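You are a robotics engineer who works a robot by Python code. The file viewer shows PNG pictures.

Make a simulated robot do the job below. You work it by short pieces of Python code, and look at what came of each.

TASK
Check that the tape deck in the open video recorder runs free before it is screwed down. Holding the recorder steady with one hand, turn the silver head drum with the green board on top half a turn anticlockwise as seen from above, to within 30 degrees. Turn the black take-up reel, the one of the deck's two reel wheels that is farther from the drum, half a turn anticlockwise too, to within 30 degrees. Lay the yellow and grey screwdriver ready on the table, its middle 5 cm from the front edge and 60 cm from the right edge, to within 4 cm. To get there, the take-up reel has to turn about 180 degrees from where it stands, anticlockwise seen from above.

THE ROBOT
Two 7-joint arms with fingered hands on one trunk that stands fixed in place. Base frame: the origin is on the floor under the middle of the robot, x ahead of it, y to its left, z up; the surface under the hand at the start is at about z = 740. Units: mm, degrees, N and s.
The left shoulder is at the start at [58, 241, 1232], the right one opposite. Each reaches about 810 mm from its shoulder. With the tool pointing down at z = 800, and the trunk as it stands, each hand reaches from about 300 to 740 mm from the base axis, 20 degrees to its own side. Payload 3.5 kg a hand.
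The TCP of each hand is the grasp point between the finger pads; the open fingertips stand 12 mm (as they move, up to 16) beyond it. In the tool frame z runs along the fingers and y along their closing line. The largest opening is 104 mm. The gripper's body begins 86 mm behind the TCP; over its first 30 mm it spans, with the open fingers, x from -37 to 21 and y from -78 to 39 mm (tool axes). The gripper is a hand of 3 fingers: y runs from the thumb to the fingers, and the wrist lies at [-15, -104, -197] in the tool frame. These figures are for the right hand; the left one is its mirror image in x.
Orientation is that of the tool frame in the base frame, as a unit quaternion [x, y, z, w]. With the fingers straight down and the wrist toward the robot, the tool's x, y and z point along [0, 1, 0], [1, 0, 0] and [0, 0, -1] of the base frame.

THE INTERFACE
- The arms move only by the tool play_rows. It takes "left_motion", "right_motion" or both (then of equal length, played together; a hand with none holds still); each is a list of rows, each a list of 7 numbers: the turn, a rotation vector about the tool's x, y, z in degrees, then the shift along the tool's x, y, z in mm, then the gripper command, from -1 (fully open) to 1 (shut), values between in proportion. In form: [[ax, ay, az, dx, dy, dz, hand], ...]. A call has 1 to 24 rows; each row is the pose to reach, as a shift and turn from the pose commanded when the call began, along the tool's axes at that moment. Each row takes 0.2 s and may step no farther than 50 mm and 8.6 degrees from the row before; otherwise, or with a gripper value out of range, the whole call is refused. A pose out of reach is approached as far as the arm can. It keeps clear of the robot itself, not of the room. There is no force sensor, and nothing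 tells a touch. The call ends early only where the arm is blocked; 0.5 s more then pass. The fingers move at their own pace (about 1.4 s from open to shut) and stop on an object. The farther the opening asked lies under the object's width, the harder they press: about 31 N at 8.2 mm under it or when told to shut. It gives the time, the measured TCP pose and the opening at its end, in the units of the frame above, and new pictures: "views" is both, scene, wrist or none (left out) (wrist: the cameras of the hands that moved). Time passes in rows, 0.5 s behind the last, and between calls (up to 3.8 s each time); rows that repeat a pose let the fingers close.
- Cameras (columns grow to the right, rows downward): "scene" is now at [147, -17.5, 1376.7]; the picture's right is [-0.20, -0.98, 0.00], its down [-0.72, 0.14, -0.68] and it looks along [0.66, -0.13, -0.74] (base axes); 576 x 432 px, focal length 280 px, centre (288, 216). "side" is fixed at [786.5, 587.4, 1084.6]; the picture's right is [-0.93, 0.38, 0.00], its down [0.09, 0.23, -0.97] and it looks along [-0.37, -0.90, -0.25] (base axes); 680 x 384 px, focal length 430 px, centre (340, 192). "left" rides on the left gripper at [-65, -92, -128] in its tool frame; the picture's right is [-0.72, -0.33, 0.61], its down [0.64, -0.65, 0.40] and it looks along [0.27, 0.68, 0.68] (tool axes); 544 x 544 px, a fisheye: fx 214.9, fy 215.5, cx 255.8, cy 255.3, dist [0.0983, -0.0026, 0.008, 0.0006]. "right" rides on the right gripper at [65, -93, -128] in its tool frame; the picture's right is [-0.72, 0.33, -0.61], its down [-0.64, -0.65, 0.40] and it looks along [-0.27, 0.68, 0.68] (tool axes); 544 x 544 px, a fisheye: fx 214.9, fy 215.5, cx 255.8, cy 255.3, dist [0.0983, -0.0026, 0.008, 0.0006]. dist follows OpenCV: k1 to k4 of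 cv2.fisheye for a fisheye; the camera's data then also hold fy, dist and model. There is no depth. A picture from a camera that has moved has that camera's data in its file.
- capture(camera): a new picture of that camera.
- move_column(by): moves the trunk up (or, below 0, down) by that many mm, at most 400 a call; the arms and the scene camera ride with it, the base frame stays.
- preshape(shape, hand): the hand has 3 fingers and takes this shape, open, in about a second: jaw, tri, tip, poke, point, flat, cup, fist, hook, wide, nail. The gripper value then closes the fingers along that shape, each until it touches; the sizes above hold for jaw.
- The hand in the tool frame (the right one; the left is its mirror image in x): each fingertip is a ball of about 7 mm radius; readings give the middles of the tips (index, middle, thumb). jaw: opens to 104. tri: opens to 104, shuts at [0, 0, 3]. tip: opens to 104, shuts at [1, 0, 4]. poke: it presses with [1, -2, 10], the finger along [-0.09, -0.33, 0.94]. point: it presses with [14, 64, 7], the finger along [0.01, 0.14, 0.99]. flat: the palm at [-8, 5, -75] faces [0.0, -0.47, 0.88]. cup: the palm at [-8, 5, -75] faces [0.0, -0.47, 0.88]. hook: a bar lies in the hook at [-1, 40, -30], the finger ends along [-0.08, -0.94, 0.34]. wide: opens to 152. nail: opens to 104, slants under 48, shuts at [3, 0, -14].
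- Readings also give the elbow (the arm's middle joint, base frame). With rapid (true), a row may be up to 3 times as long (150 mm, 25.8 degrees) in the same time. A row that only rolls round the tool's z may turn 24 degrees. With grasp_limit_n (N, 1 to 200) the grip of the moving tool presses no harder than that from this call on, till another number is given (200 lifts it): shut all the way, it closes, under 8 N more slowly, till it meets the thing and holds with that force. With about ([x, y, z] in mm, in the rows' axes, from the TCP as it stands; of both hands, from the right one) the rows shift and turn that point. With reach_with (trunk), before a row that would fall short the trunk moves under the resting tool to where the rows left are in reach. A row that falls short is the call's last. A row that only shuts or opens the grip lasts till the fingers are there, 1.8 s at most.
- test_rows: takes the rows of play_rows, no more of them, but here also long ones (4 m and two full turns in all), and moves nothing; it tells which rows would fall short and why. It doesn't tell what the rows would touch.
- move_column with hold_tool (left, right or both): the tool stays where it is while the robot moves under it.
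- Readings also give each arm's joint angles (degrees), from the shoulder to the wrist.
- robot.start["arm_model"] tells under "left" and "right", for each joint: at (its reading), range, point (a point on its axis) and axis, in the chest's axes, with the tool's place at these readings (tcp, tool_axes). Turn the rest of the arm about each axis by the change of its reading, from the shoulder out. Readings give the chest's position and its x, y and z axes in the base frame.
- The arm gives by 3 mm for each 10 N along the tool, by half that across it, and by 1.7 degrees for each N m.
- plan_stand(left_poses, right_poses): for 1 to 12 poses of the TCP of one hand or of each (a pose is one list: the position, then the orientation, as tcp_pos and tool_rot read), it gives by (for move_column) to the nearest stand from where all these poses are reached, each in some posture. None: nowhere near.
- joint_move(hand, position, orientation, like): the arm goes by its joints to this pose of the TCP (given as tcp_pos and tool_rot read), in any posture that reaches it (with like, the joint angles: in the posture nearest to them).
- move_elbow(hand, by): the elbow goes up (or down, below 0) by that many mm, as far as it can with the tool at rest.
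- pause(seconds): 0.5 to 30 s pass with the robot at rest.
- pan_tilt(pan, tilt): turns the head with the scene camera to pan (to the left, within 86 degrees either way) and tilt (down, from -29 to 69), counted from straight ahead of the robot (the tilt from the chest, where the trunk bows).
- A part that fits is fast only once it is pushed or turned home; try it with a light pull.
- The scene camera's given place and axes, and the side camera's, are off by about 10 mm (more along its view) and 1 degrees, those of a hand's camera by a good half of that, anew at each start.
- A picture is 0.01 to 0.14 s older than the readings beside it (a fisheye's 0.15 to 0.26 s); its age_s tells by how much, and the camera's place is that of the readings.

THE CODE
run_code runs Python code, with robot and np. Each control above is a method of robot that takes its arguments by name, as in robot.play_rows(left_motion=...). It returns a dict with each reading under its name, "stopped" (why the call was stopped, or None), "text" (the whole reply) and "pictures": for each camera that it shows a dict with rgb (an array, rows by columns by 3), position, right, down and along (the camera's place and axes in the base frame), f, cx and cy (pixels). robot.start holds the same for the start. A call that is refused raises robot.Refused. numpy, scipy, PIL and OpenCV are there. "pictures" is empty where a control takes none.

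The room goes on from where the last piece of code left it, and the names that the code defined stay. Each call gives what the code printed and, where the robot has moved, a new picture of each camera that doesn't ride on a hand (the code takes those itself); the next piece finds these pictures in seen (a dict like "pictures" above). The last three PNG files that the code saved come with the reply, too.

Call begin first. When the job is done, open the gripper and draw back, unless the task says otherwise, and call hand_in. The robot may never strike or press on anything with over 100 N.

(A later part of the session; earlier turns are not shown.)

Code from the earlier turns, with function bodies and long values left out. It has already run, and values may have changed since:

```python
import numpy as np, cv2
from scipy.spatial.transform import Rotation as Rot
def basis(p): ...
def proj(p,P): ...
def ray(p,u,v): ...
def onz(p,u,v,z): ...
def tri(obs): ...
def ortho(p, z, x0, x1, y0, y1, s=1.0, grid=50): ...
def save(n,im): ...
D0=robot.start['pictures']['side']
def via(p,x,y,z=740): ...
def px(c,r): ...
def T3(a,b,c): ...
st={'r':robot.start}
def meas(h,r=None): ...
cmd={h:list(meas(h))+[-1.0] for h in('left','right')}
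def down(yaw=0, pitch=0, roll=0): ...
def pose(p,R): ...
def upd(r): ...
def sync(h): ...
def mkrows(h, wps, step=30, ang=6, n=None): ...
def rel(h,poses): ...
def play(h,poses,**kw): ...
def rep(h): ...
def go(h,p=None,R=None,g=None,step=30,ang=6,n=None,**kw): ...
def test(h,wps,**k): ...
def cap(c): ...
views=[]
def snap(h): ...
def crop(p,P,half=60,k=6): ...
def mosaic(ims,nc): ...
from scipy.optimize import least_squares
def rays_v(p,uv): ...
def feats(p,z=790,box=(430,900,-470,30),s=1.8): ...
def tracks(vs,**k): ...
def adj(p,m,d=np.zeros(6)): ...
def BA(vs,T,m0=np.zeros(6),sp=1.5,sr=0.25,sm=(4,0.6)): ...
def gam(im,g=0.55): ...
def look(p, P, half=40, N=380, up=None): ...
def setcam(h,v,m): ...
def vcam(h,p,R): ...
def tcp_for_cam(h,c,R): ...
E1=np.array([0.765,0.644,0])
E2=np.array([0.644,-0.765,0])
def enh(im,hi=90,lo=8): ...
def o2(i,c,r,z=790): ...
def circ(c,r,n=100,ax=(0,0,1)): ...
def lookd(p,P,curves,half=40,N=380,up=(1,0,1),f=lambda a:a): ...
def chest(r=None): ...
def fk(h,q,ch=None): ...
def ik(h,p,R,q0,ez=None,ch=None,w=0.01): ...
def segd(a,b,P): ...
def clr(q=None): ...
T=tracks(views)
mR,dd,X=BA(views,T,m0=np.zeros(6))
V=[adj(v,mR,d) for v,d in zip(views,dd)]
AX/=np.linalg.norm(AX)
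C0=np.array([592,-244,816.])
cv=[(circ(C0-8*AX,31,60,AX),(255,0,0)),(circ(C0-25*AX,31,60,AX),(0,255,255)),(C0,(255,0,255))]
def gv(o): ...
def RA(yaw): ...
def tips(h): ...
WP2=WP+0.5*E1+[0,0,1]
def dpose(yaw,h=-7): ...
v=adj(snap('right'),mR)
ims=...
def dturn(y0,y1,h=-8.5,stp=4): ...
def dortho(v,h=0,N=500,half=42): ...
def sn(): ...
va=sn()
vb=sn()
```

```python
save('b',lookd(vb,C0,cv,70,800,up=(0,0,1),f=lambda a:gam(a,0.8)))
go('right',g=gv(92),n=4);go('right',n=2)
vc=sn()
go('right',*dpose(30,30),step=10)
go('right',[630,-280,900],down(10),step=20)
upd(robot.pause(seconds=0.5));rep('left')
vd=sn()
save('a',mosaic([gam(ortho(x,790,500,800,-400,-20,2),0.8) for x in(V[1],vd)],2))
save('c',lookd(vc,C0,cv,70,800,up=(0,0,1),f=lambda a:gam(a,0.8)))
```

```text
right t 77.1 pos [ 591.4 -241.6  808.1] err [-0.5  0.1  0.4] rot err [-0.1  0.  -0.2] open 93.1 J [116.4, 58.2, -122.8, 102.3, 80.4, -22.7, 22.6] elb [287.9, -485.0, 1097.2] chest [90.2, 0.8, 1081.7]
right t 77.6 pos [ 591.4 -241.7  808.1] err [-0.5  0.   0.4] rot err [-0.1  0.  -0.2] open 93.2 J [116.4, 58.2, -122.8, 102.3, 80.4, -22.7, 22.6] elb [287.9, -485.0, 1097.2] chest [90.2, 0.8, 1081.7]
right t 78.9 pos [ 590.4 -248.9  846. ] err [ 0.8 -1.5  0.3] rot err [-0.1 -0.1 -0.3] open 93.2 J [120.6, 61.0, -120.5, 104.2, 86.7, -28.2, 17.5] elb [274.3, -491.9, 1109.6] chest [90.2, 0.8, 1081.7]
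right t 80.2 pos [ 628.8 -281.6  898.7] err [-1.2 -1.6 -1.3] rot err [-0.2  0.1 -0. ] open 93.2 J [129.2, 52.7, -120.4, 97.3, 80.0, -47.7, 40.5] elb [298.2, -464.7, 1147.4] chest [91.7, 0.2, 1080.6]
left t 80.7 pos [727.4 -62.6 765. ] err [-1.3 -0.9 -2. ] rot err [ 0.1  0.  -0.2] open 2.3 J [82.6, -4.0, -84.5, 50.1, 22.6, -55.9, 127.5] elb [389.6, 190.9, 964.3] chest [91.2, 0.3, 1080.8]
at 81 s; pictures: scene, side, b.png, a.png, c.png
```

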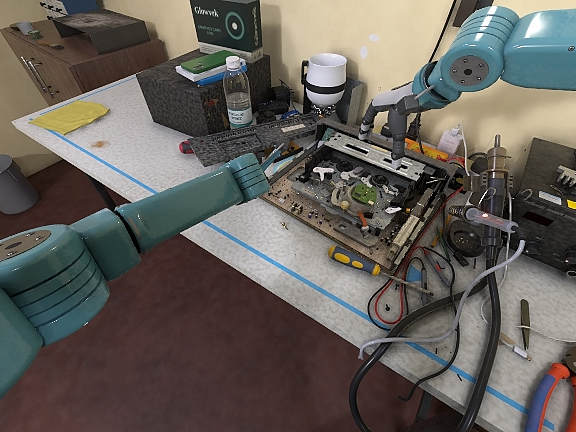

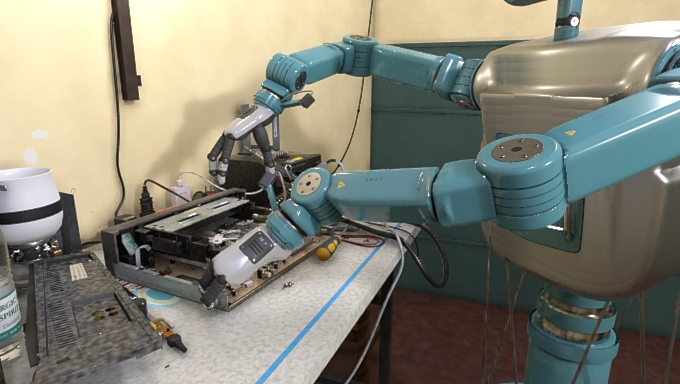

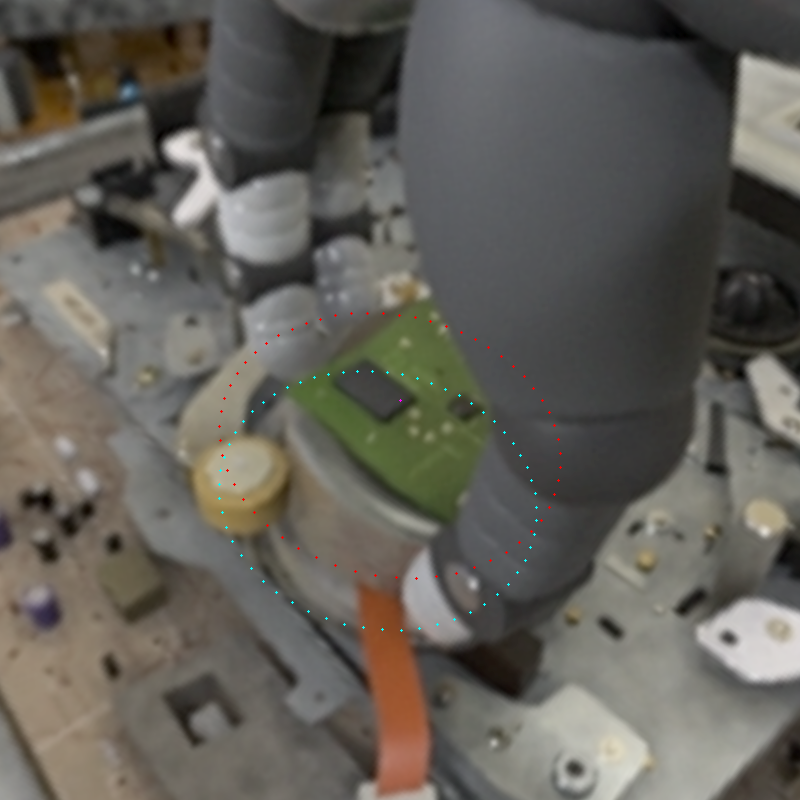

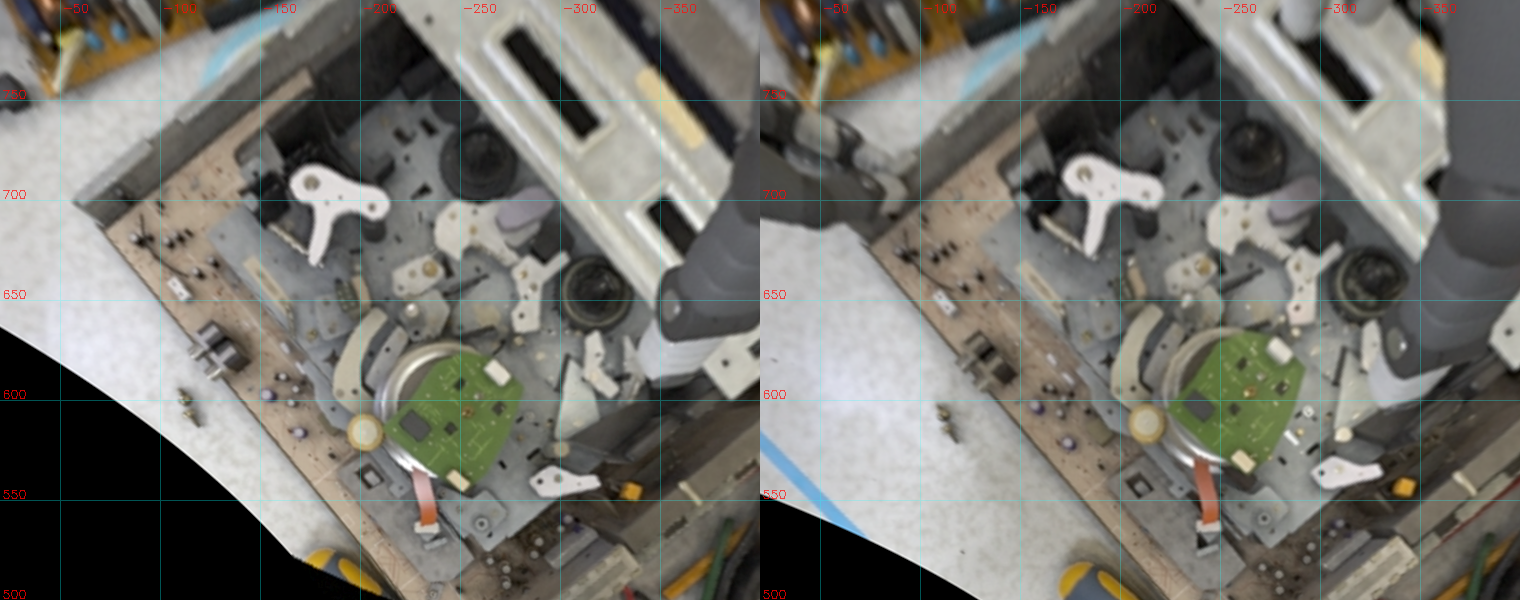

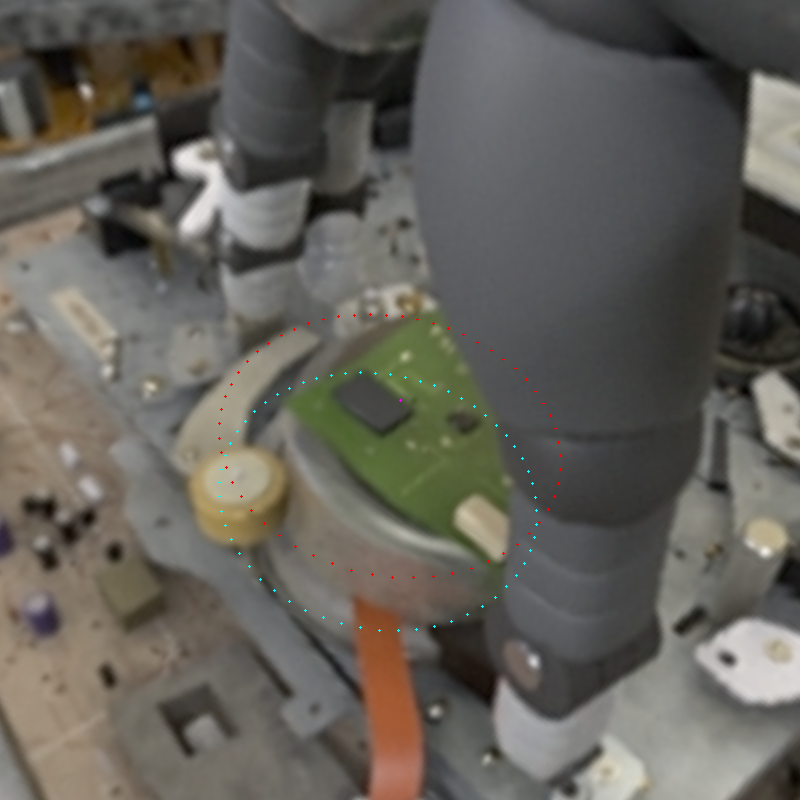

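```python
# map of recorder points with descriptors from original views
def build_map():
    T_=T;D=[];P=[]
    F=[feats(v) for v in views[:15]]
    for k,t in enumerate(T_):
        for i,u,v in t:
            if i<15:
                j=np.argmin(np.hypot(F[i][0][:,0]-u,F[i][0][:,1]-v));D.append(F[i][1][j]);P.append(k)
    return np.array(D),np.array(P)
MD,MP=build_map();X0=X.copy()
loc=np.c_[(X0-[709,-43,0])@E1,(X0-[709,-43,0])@E2]
inrec=(loc[:,0]<3)&(loc[:,0]>-345)&(loc[:,1]>2)&(loc[:,1]<275)&(X0[:,2]>748)
onboard=(np.linalg.norm(X0[:,:2]-C0[:2],axis=1)<37)&(X0[:,2]>806)
def match(v):
    uv,de,xy=feats(v);out={}
    for ms in cv2.BFMatcher().knnMatch(de,MD,k=8):
        k=MP[ms[0].trainIdx];o=[m for m in ms if MP[m.trainIdx]!=k]
        if not o or ms[0].distance<0.8*o[0].distance: out[ms[0].queryIdx]=k
    qi=np.array(list(out));return uv[qi],np.array(list(out.values()))
def xf(P,x):
    R=Rot.from_euler('z',x[2],degrees=True);return R.apply(np.asarray(P,float)-C0)+C0+[x[0],x[1],x[3] if len(x)>3 else 0]
def recpose(vs,sel,x0=np.zeros(4)):
    M=[match(v) for v in vs]
    def f(x): return np.concatenate([(proj(v,xf(X0[k[sel[k]]],x))-uv[sel[k]]).ravel() for v,(uv,k) in zip(vs,M)])
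    x=x0
    for sc in(8,2,0.5): x=least_squares(f,x,loss='cauchy',f_scale=sc).x
    r=np.hypot(*f(x).reshape(-1,2).T);print('inl',(r<1.2).sum(),'/',len(r),'med',np.median(r).round(2),'x',x.round(2).tolist());return x
xr=recpose([vd],inrec&~onboard);xb=recpose([vd],onboard,xr);xt=recpose([vd],~inrec&(X0[:,2]<744))
def unwrap(v,Cc,Ax,mode,a0=-180,a1=180):
    u=np.cross([0,1,0],Ax);u/=np.linalg.norm(u);w=np.cross(Ax,u)
    t=np.radians(np.arange(a0,a1,0.25))
    prof=[(r,-8) for r in np.arange(18,31,0.14)]+[(31,h) for h in np.arange(-8,-34,-0.14)]
    prof=np.array(prof)
    P=Cc+prof[:,0,None,None]*(np.cos(t)[None,:,None]*u+np.sin(t)[None,:,None]*w)+prof[:,1,None,None]*Ax
    uv=proj(v,P).astype(np.float32);return cv2.remap(v['rgb'],uv[...,0],uv[...,1],cv2.INTER_CUBIC)
save('a',np.vstack([gam(unwrap(V[i],C0,AX,0,-30,300),0.8) for i in(12,13,14,3)]))
save('b',mosaic([gam(look(V[i],[592,-243,800],42,750,up=[0,0,1]),0.8) for i in(12,13)],2))
```

```text
inl 98 / 235 med 1.48 x [3.3, -9.37, 1.85, 1.94]
inl 11 / 17 med 0.37 x [3.94, -9.82, 1.87, 1.32]
inl 40 / 59 med 0.41 x [-1.1, -0.24, 0.13, 0.8]
at 81 s; pictures: a.png, b.png
```

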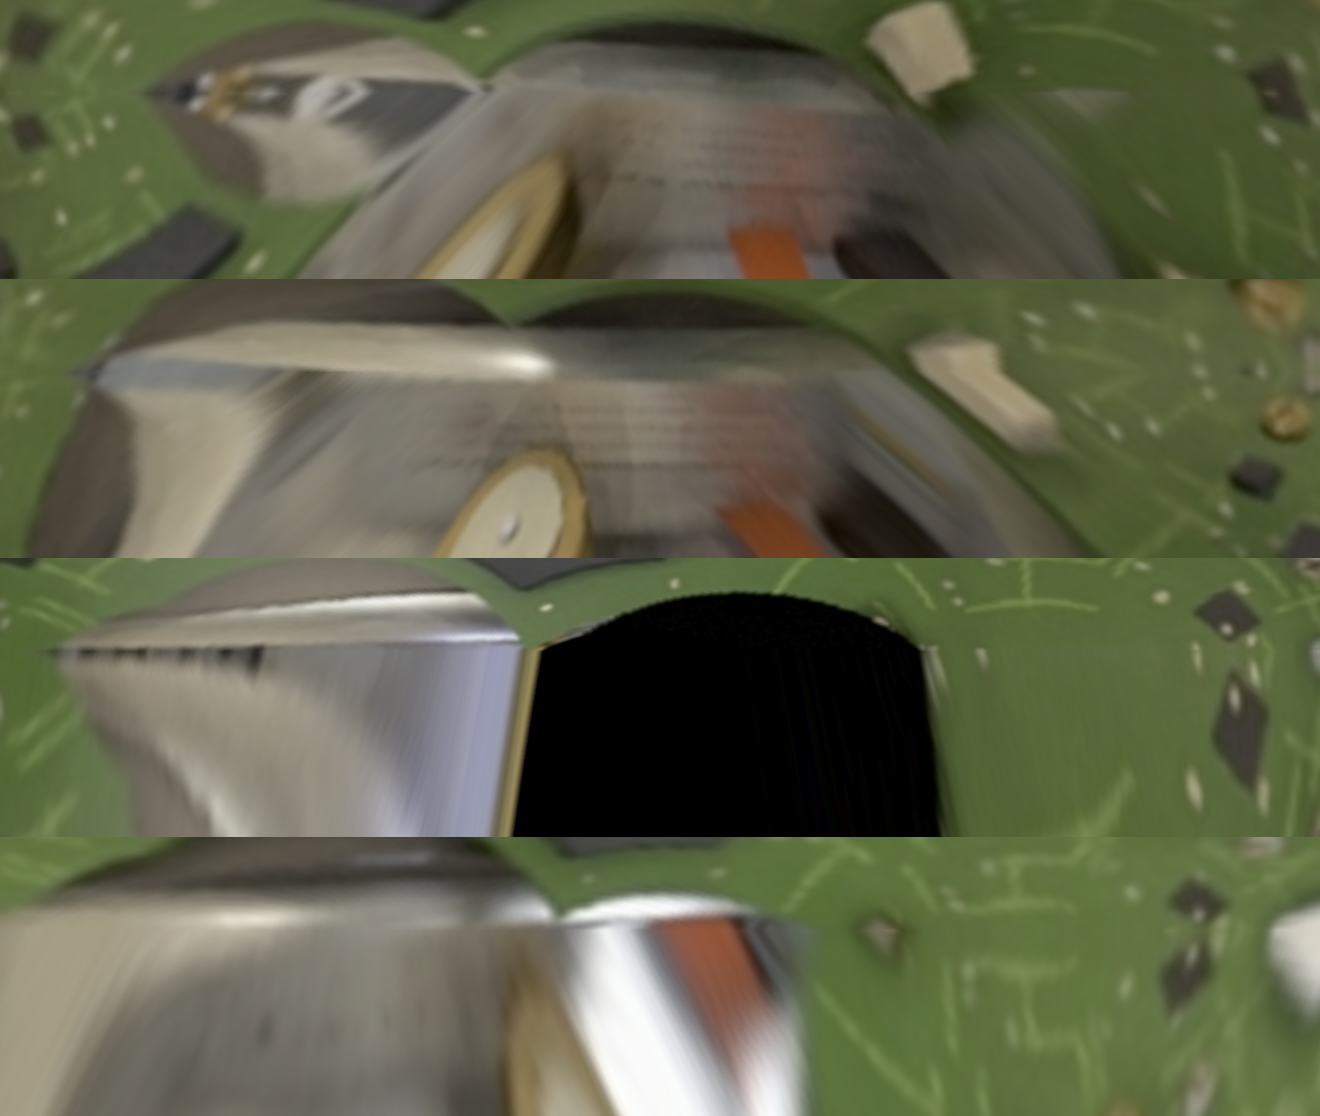

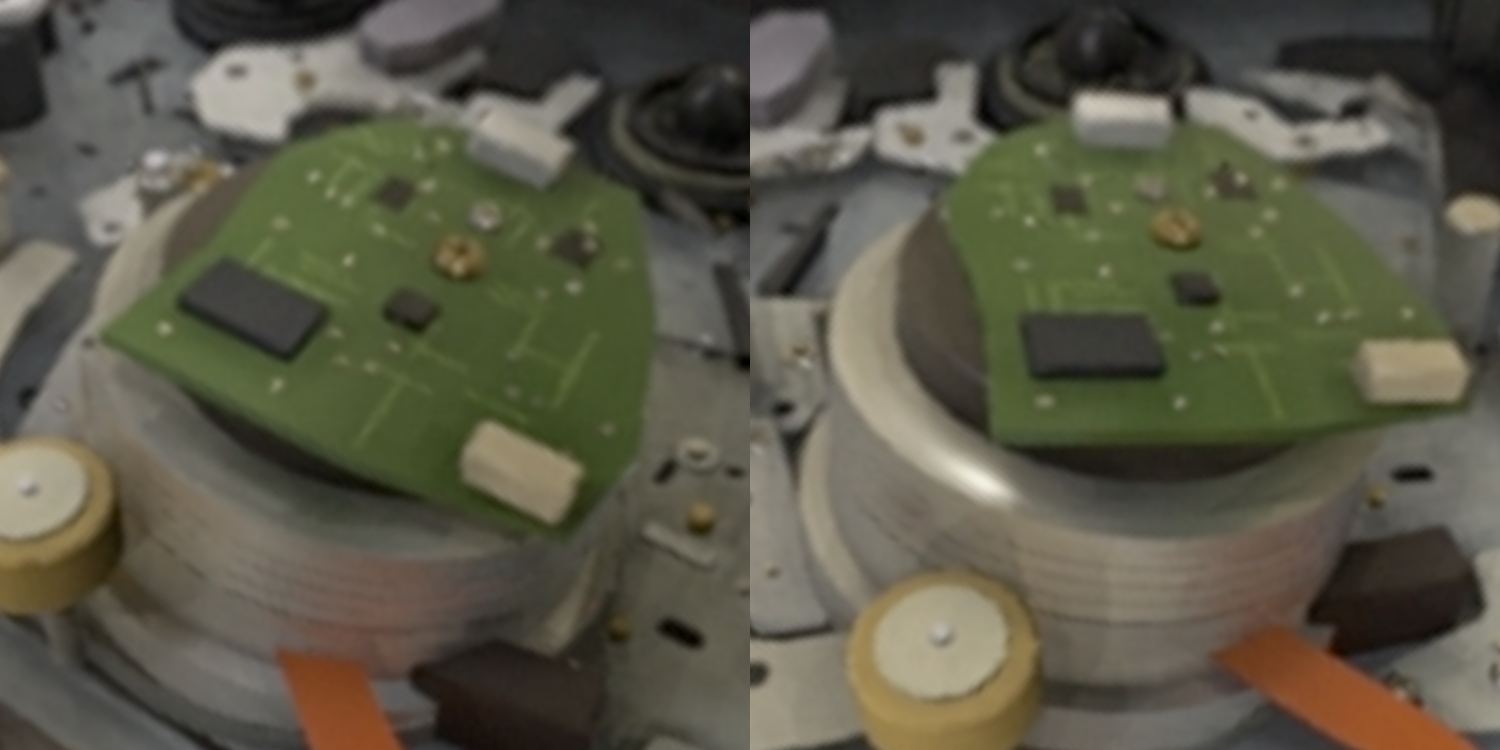

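```python
def xf(P,x):
    R=Rot.from_rotvec(np.radians(x[3:]));return R.apply(np.asarray(P,float)-C0)+C0+x[:3]
def recpose(vs,sel=None,x0=None):
    sel=inrec if sel is None else sel
    M=[match(v) for v in vs]
    def f(x): return np.concatenate([(proj(v,xf(X0[k[sel[k]]],x))-uv[sel[k]]).ravel() for v,(uv,k) in zip(vs,M)])
    x=np.zeros(6) if x0 is None else x0
    for sc in(8,2,0.5): x=least_squares(f,x,loss='cauchy',f_scale=sc).x
    r=np.hypot(*f(x).reshape(-1,2).T);print('inl',(r<1.2).sum(),'/',len(r),'med',np.median(r).round(2),'x',x.round(2).tolist());return x
xr=recpose([vd]);xt=recpose([vd],~inrec&(X0[:,2]<800))
def st_(im):
    a=im.astype(float);lo,hi=np.percentile(a,[2,99]);return (255*np.clip((a-lo)/(hi-lo),0,1)).astype(np.uint8)
def dpt(a,h,r=31,Cc=None,Ax=None):
    Cc=C0 if Cc is None else Cc;Ax=AX if Ax is None else Ax
    u=np.cross([0,1,0],Ax);u/=np.linalg.norm(u);w=np.cross(Ax,u);t=np.radians(a)
    return Cc+h*Ax+r*(np.cos(t)*u+np.sin(t)*w)
save('a',mosaic([st_(look(V[i],dpt(36,-21),25,400,up=[0,0,1])) for i in(2,3,4,6,7,13)],3))
vl=cap('left');save('b',cv2.resize(vl['rgb'],None,fx=2,fy=2,interpolation=cv2.INTER_CUBIC));print(proj(vl,C0))
```

```text
inl 120 / 252 med 1.36 x [3.67, -9.8, 2.96, 0.53, 0.71, 1.95]
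inl 138 / 199 med 0.36 x [-0.8, -0.34, 0.96, 0.01, 0.18, 0.16]
[553.9 599.1]
at 81 s; pictures: a.png, b.png
```

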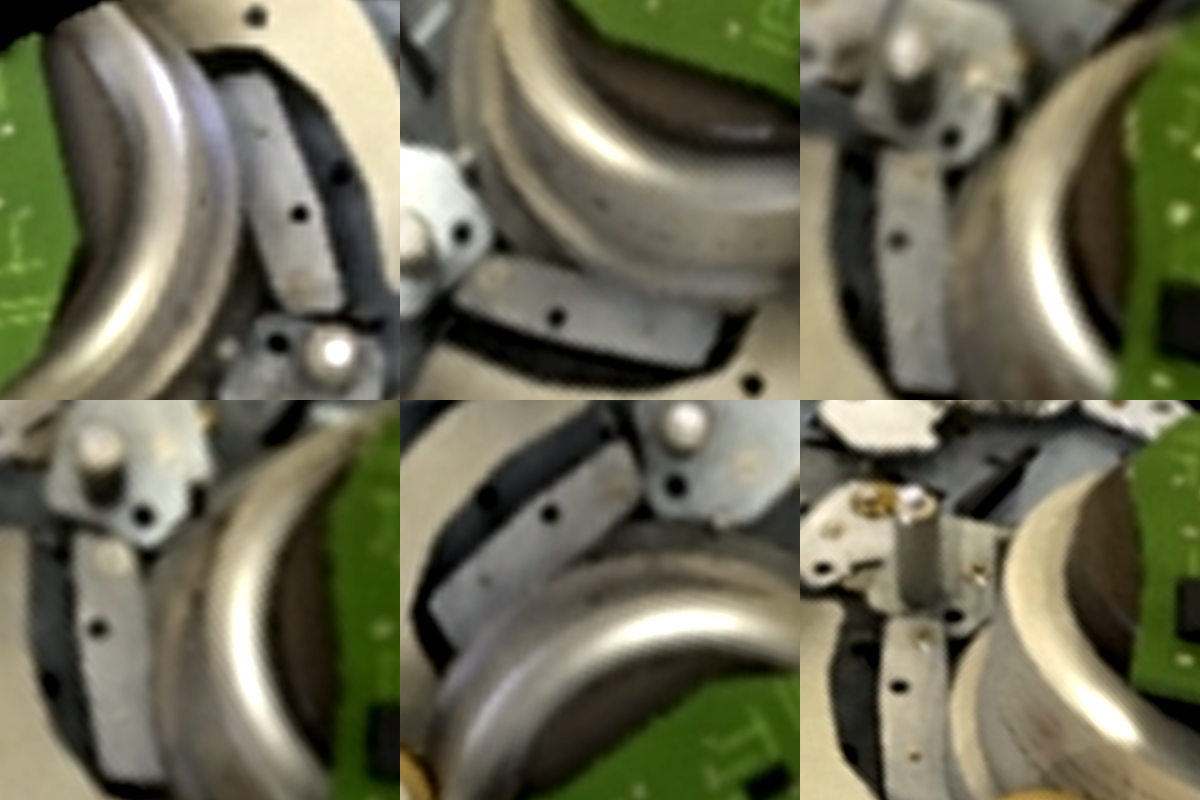

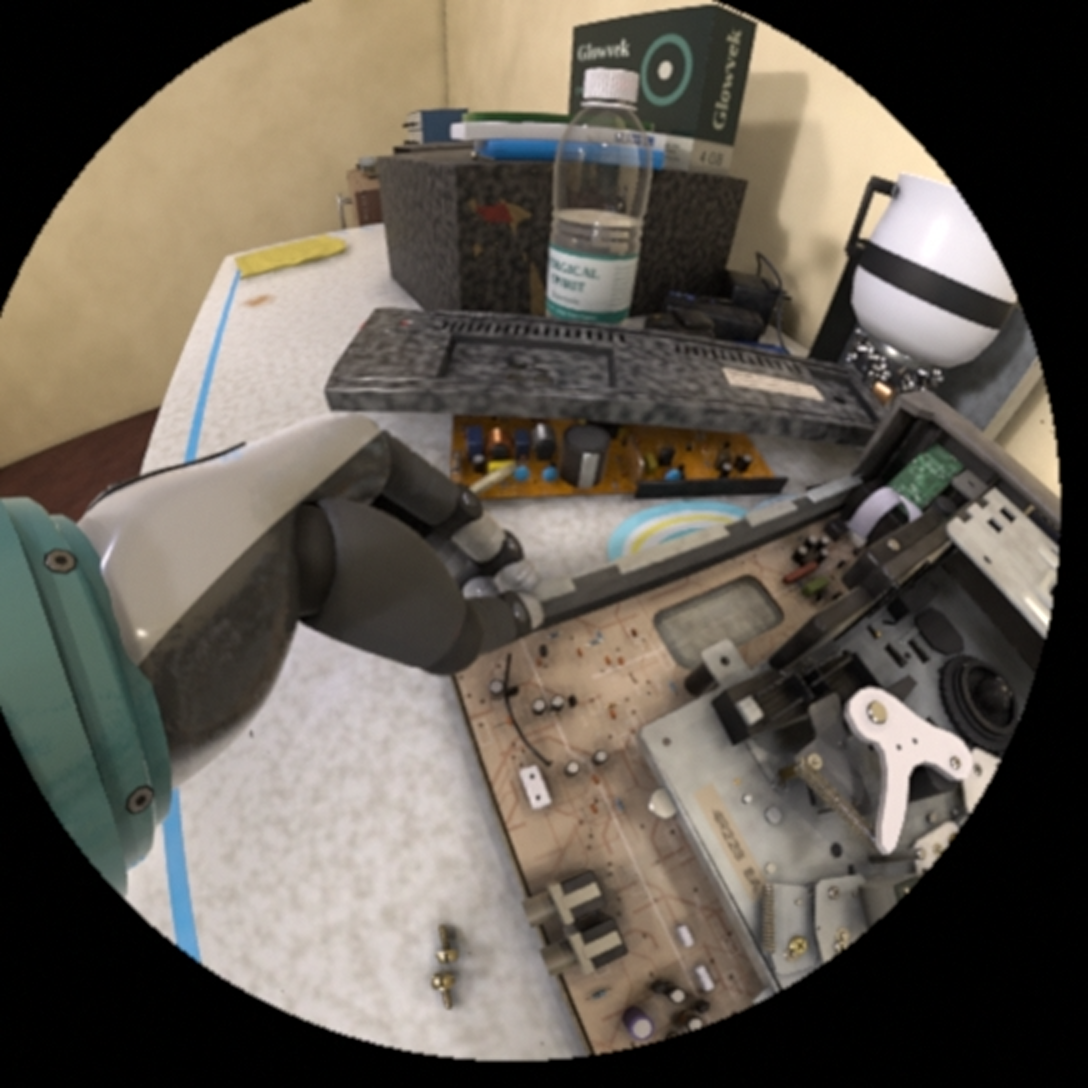

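```python
pcb=inrec&(X0[:,2]<771)
deck=inrec&(X0[:,2]>772)&(X0[:,2]<805)&(loc[:,0]<-35)&(loc[:,0]>-270)
bar=inrec&(X0[:,2]>812)&(loc[:,1]>150)
for n,s_ in(('pcb',pcb),('deck',deck),('bar',bar)):
    print(n);recpose([vd],s_)
uv,k=match(vd);im=ortho(vd,780,470,850,-420,-20,2.7,grid=0)
for a,kk in zip(uv,k):
    b=proj(vd,X0[kk]);A=onz(vd,*a,780);B=onz(vd,*b,780)
    if np.linalg.norm(A-B)<25:
        f=lambda q:(int((-20-q[1])*2.7),int((850-q[0])*2.7))
        cv2.line(im,f(B),f(A),(255,0,0),1);cv2.circle(im,f(A),2,(0,255,255),-1)
save('a',im)
save('b',np.vstack([cv2.resize(gam(p['rgb'][180:320,90:350],0.7),None,fx=4,fy=4,interpolation=cv2.INTER_CUBIC) for p in(D0,cap('side'))]))
```

```text
pcb
inl 45 / 59 med 0.44 x [1.59, -5.49, 0.83, -0.0, 0.2, 1.22]
deck
inl 80 / 114 med 0.49 x [3.9, -9.97, 1.15, 0.19, 0.12, 2.0]
bar
inl 11 / 35 med 67.1 x [3.43, -10.94, 0.85, 0.13, 0.07, 2.41]
at 81 s; pictures: a.png, b.png
```

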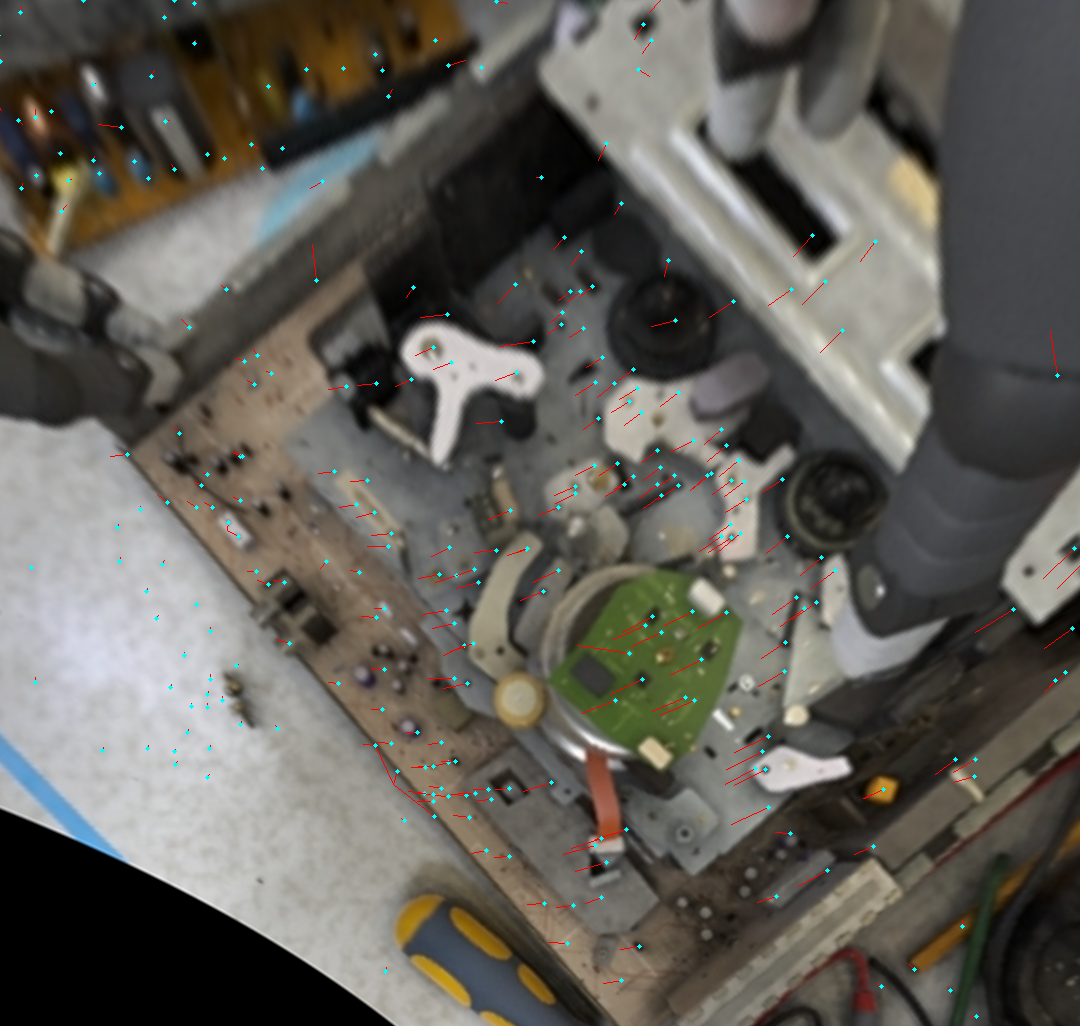

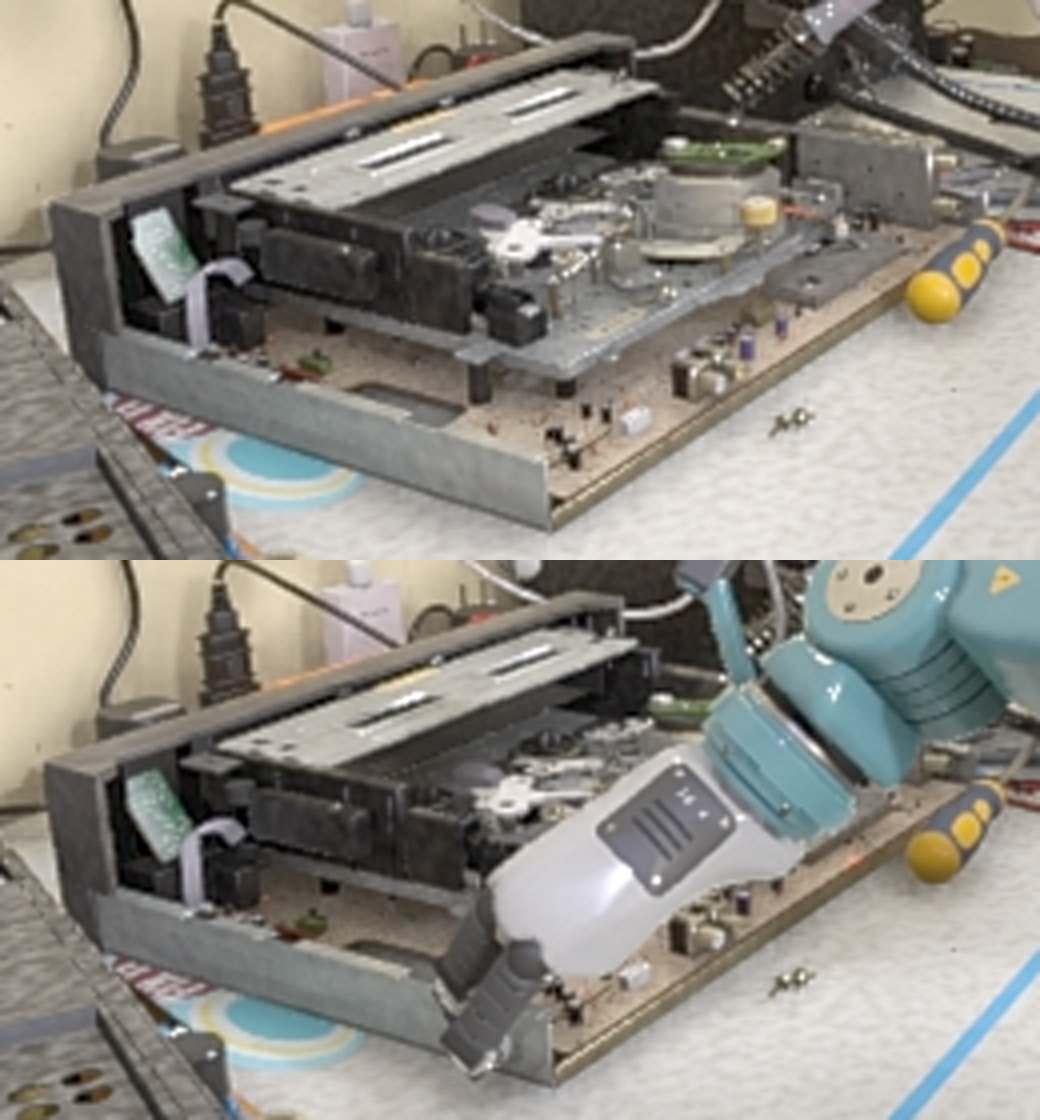

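```python
XD=recpose([vd],deck)
def dgeo(x): return xf(C0,x),Rot.from_rotvec(np.radians(x[3:])).apply(AX)
def dview(v,x0=None,a0=-30,a1=300):
    x=recpose([v],deck|onboard,XD if x0 is None else x0)
    u=np.cross([0,1,0],AX);u/=np.linalg.norm(u);w=np.cross(AX,u)
    t=np.radians(np.arange(a0,a1,0.25));hs=np.arange(-8,-32,-0.14)
    P=C0+31*(np.cos(t)[None,:,None]*u+np.sin(t)[None,:,None]*w)+hs[:,None,None]*AX
    uv=proj(v,xf(P.reshape(-1,3),x).reshape(P.shape)).astype(np.float32);im=cv2.remap(v['rgb'],uv[...,0],uv[...,1],cv2.INTER_CUBIC)
    g=im.astype(float);b=cv2.GaussianBlur(g,(0,0),25);im2=np.clip(128+(g-b)/(b+10)*450,0,255).astype(np.uint8)
    im=np.ascontiguousarray(np.vstack([gam(im,0.8),im2]))
    for a in range(int(np.ceil(a0/10)*10),a1,10):
        c=int((a-a0)*4);cv2.line(im,(c,0),(c,8),(255,255,0),1)
        if a%30==0:cv2.putText(im,str(a),(c-10,22),0,0.45,(255,255,0),1)
    return im,x
go('right',[700,-260,885],down(0),gv(60),step=20);upd(robot.pause(seconds=0.5));v1=sn()
go('right',[640,-290,862],down(-30),step=20);upd(robot.pause(seconds=0.5));v2=sn();print(v1['position'],v2['position'])
save('a',np.vstack([dview(V[3],np.zeros(6))[0],dview(v1)[0],dview(v2)[0]]))
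```

```text
inl 80 / 114 med 0.49 x [3.9, -9.97, 1.15, 0.19, 0.12, 2.0]
right t 81.9 pos [ 701.4 -260.2  885.2] err [ 1.4 -0.2  0.2] rot err [-0. -0.  0.] open 64.1 J [122.1, 37.7, -119.0, 77.5, 80.7, -47.5, 47.6] elb [356.5, -405.8, 1139.6] chest [89.0, 0.8, 1082.3]
right t 84.1 pos [ 638.5 -289.3  862.1] err [-1.5  0.7  0.1] rot err [-0.1 -0.2 -0.1] open 61.0 J [124.2, 42.1, -122.0, 95.6, 63.8, -67.1, 91.9] elb [340.8, -426.7, 1144.7] chest [88.8, 0.8, 1082.8]
[ 612.7 -198.  1008.7] [ 592.2 -192.7  986.5]
inl 128 / 163 med 0.39 x [0.04, 0.01, 0.12, -0.02, 0.04, -0.03]
inl 113 / 153 med 0.43 x [6.48, -9.41, 0.8, -0.06, 0.03, 1.91]
inl 100 / 144 med 0.67 x [3.82, -10.35, 1.82, -0.19, 0.25, 1.88]
at 85 s; pictures: scene, side, a.png
```

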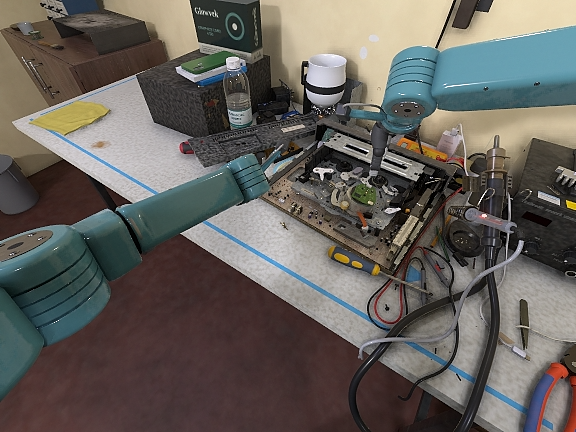

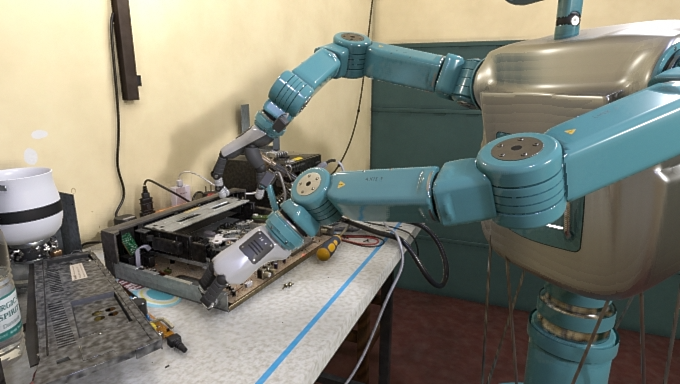

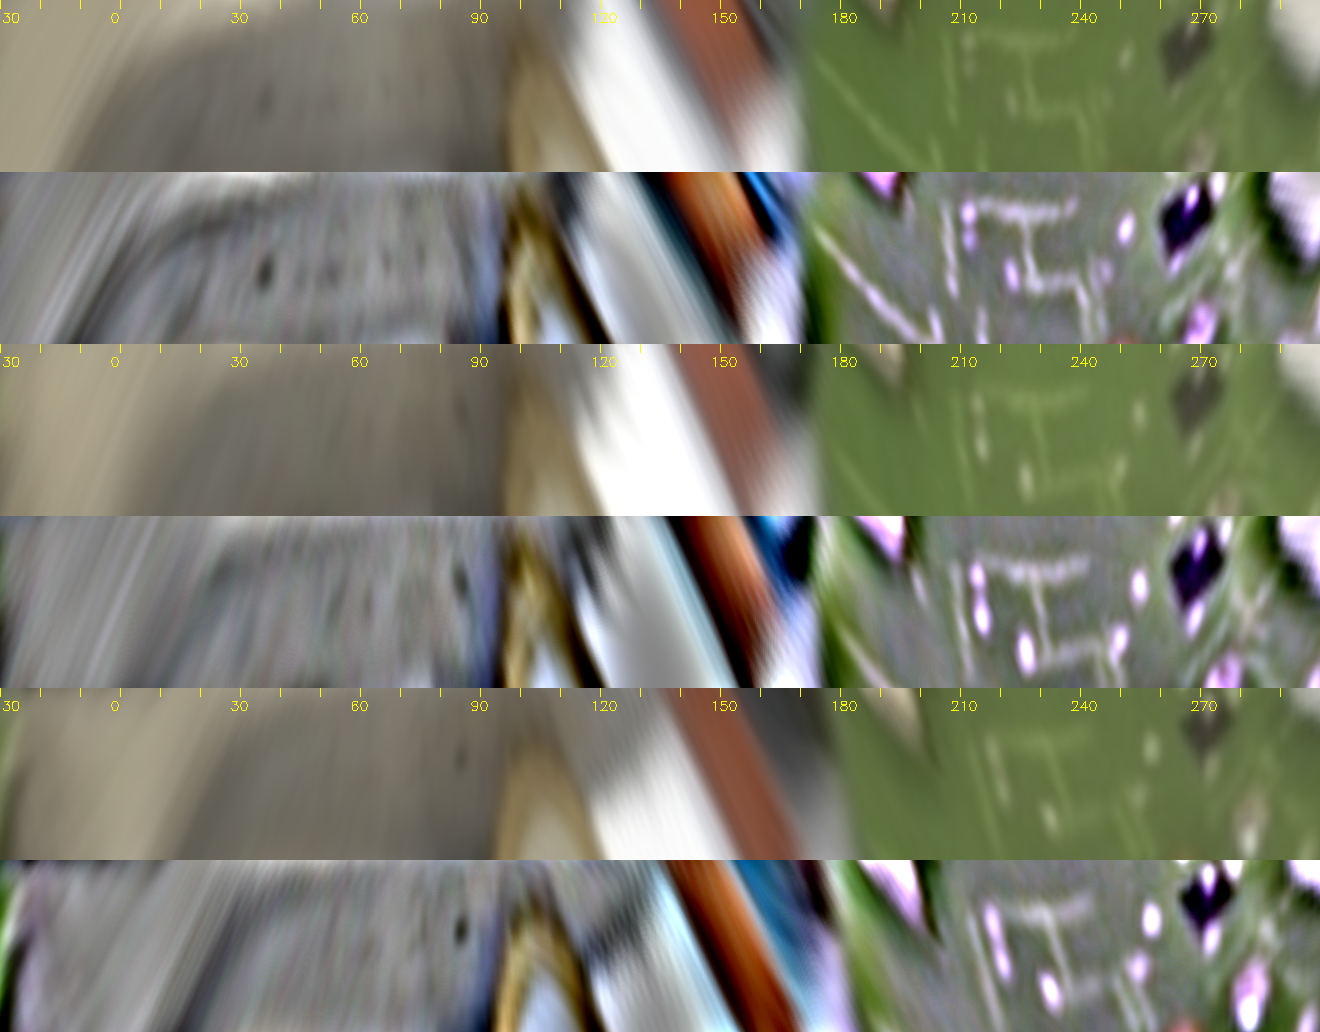

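```python
go('right',[620,-270,900],down(10),-1,step=20)
r=upd(robot.preshape(shape='poke',hand='right'));print(r['text'])
rep('right')
v=sn();im=cv2.resize(v['rgb'],None,fx=2,fy=2,interpolation=cv2.INTER_CUBIC)
for t in tips('right'):
    u=proj(v,t)*2+0.5;cv2.circle(im,(int(u[0]),int(u[1])),3,(0,255,0),-1)
save('a',im)
save('b',cv2.resize(gam(cap('side')['rgb'][60:240,180:380],0.8),None,fx=5,fy=5,interpolation=cv2.INTER_CUBIC))
```

```text
right t 86.3 pos [ 619.3 -271.2  901. ] err [-0.7 -1.2  1. ] rot err [-0.1 -0.2  0.1] open 98.1 J [128.8, 53.4, -118.9, 100.6, 77.3, -49.3, 43.9] elb [298.2, -469.4, 1145.1] chest [90.8, 0.7, 1080.4]
t: 87.9
left_tcp_pos: [727.5, -62.9, 765.3]
left_tool_rot: [0.389, 0.855, -0.175, 0.295]
left_opening: 2.1
left_shape: jaw
left_fingertips: [[-5.0, 4.5, 4.0], [10.6, 7.4, 3.2], [-0.8, -6.9, 1.3]]
left_joint angles: [82.6, -4.0, -84.5, 50.0, 22.6, -55.9, 127.6]
left_elbow: [388.3, 190.3, 965.4]
right_tcp_pos: [619.3, -271.2, 900.6]
right_tool_rot: [0.643, 0.765, -0.001, 0.001]
right_opening: 0.0
right_shape: poke
right_fingertips: [[0.4, 13.9, 5.9], [-9.5, -2.8, -43.8], [34.6, 39.5, -30.0]]
right_joint angles: [128.8, 53.3, -118.9, 100.5, 77.3, -49.3, 44.0]
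right_elbow: [298.8, -467.5, 1145.8]
trunk travel left (down, up): [-174.0, 580.0]
chest position: [90.8, 0.7, 1080.4]
chest axes: [[0.9683, 0.0001, -0.2496], [0.0, 1.0, 0.0002], [0.2496, -0.0002, 0.9683]]
head pan, tilt: [-11.2, 47.5]
right t 87.9 pos [ 619.3 -271.2  900.6] err [-0.7 -1.2  0.6] rot err [-0.2 -0.  -0.1] open 0.0 J [128.8, 53.3, -118.9, 100.5, 77.3, -49.3, 44.0] elb [298.8, -467.5, 1145.8] chest [90.8, 0.7, 1080.4]
at 88 s; pictures: scene, side, a.png, b.png
```

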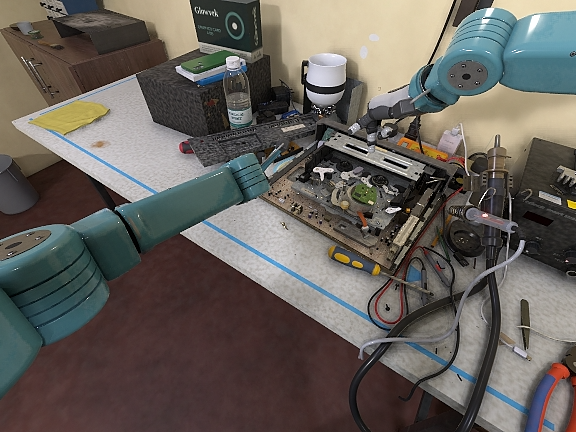

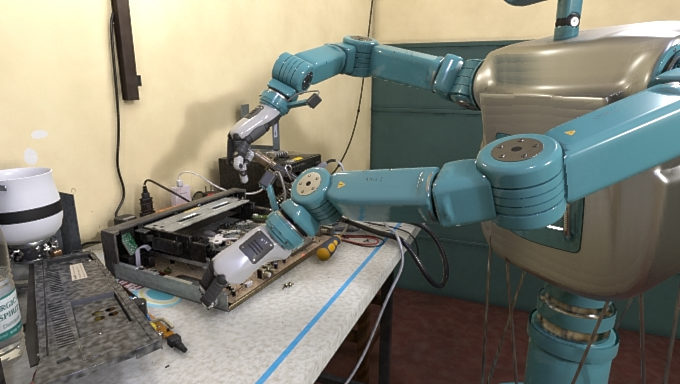

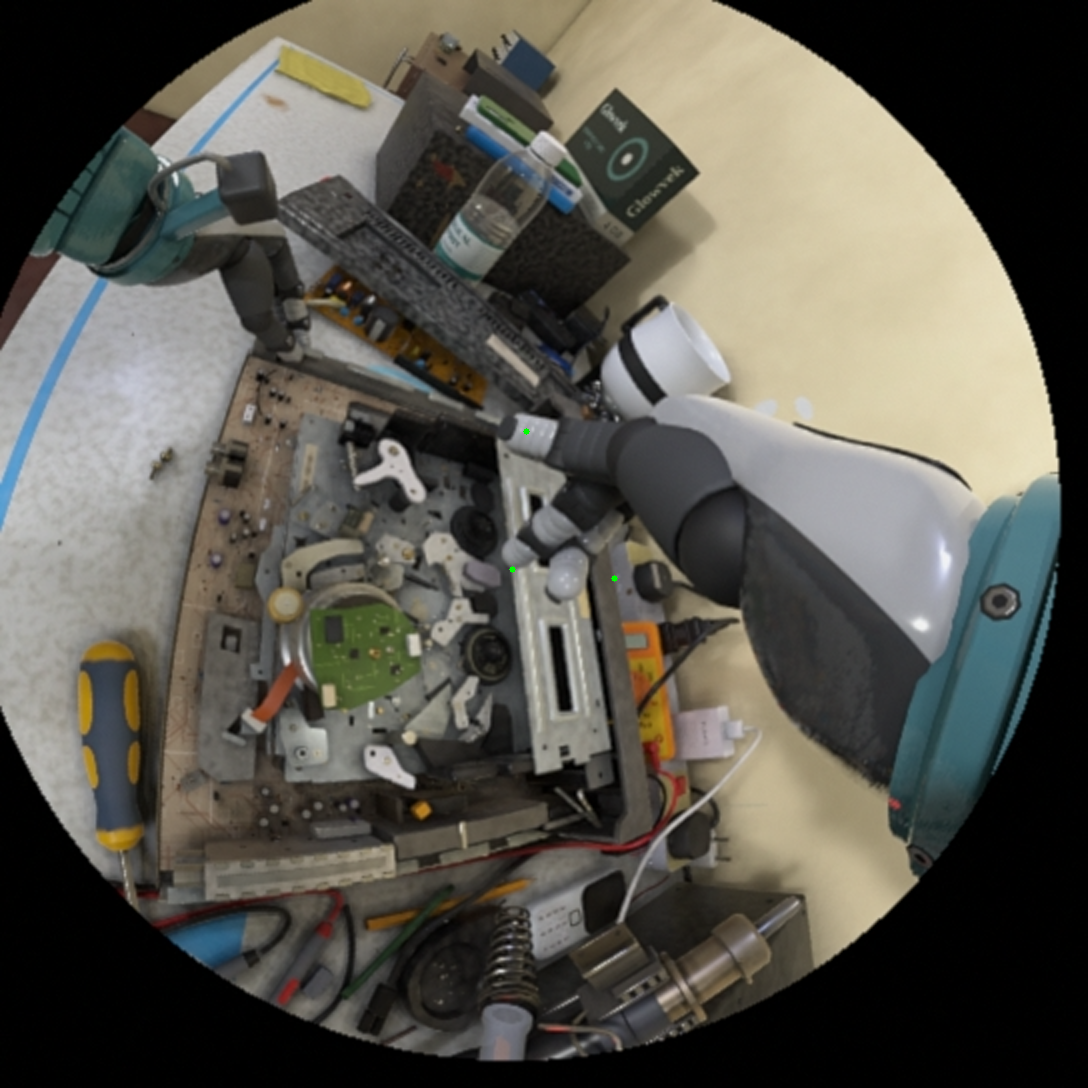

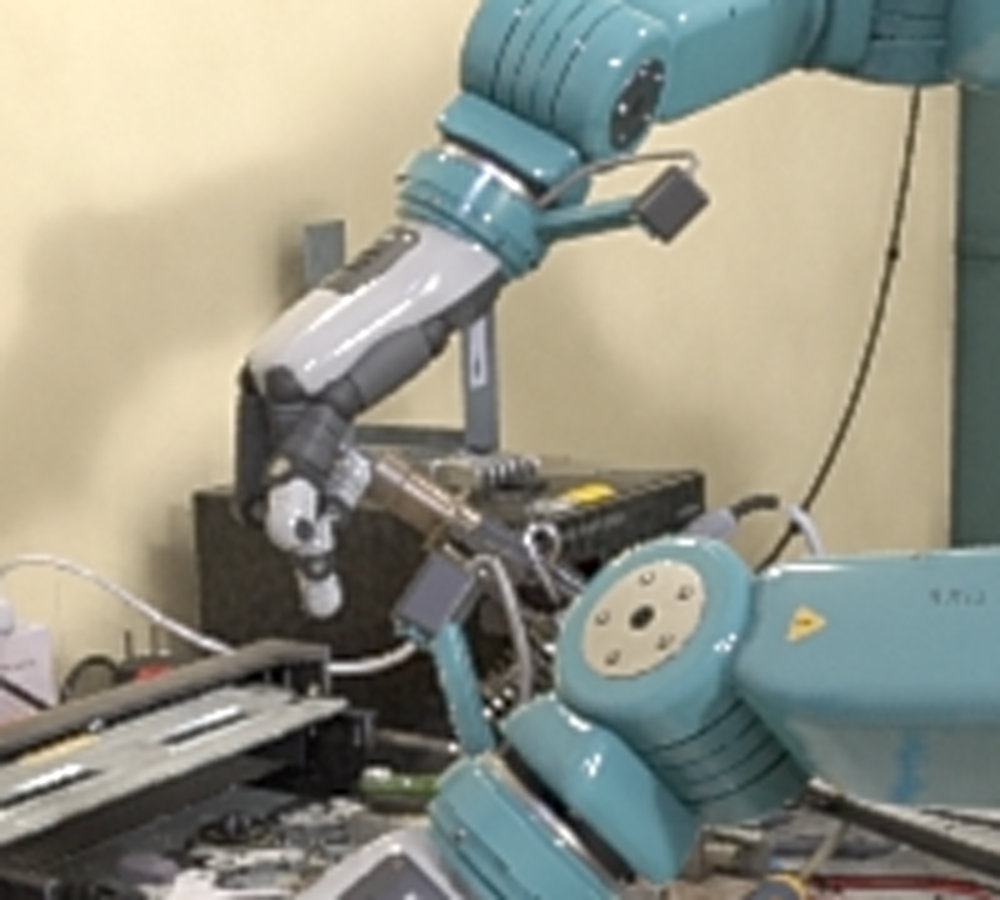

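```python
go('right',g=-1,n=4);print(st['r']['right_fingertips'])
go('right',g=1,n=2,grasp_limit_n=200);go('right',n=6);print(st['r']['right_fingertips'])
v=sn();t=tips('right')[0]
save('a',lookd(v,t,[(tips('right'),(0,255,0)),(circ(t,7,24,t-v['position']),(255,0,0))],50,700,up=(0,0,1),f=lambda a:gam(a,0.8)))
save('b',cv2.resize(gam(cap('side')['rgb'][60:240,180:380],0.8),None,fx=5,fy=5,interpolation=cv2.INTER_CUBIC))
rep('left')
```

```text
right t 89.2 pos [ 619.3 -271.2  900.6] err [-0.7 -1.2  0.6] rot err [-0.2 -0.  -0.1] open 0.0 J [128.8, 53.3, -118.9, 100.5, 77.3, -49.3, 44.0] elb [298.8, -467.5, 1145.8] chest [90.8, 0.7, 1080.4]
[[0.1, 10.0, 6.6], [-9.1, -3.4, -46.4], [36.3, 39.5, -29.5]]
right t 94.9 pos [ 619.4 -271.2  900.6] err [-0.6 -1.2  0.6] rot err [-0.2 -0.  -0.1] open 0.0 J [128.8, 53.3, -118.9, 100.5, 77.3, -49.3, 44.0] elb [298.8, -467.5, 1145.8] chest [90.8, 0.7, 1080.4]
right t 96.6 pos [ 619.3 -271.3  900.6] err [-0.7 -1.3  0.6] rot err [-0.2 -0.  -0.1] open 0.0 J [128.8, 53.3, -118.9, 100.5, 77.3, -49.3, 44.0] elb [298.8, -467.5, 1145.8] chest [90.8, 0.7, 1080.4]
[[0.4, 13.1, 6.0], [-9.1, -3.4, -46.4], [36.3, 39.5, -29.5]]
left t 96.6 pos [727.5 -63.  765.5] err [-1.2 -1.3 -1.5] rot err [ 0.1  0.  -0.2] open 1.3 J [82.6, -4.1, -84.5, 50.0, 22.6, -55.9, 127.6] elb [389.7, 189.2, 969.7] chest [90.8, 0.7, 1080.4]
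at 97 s; pictures: scene, side, a.png, b.png
```

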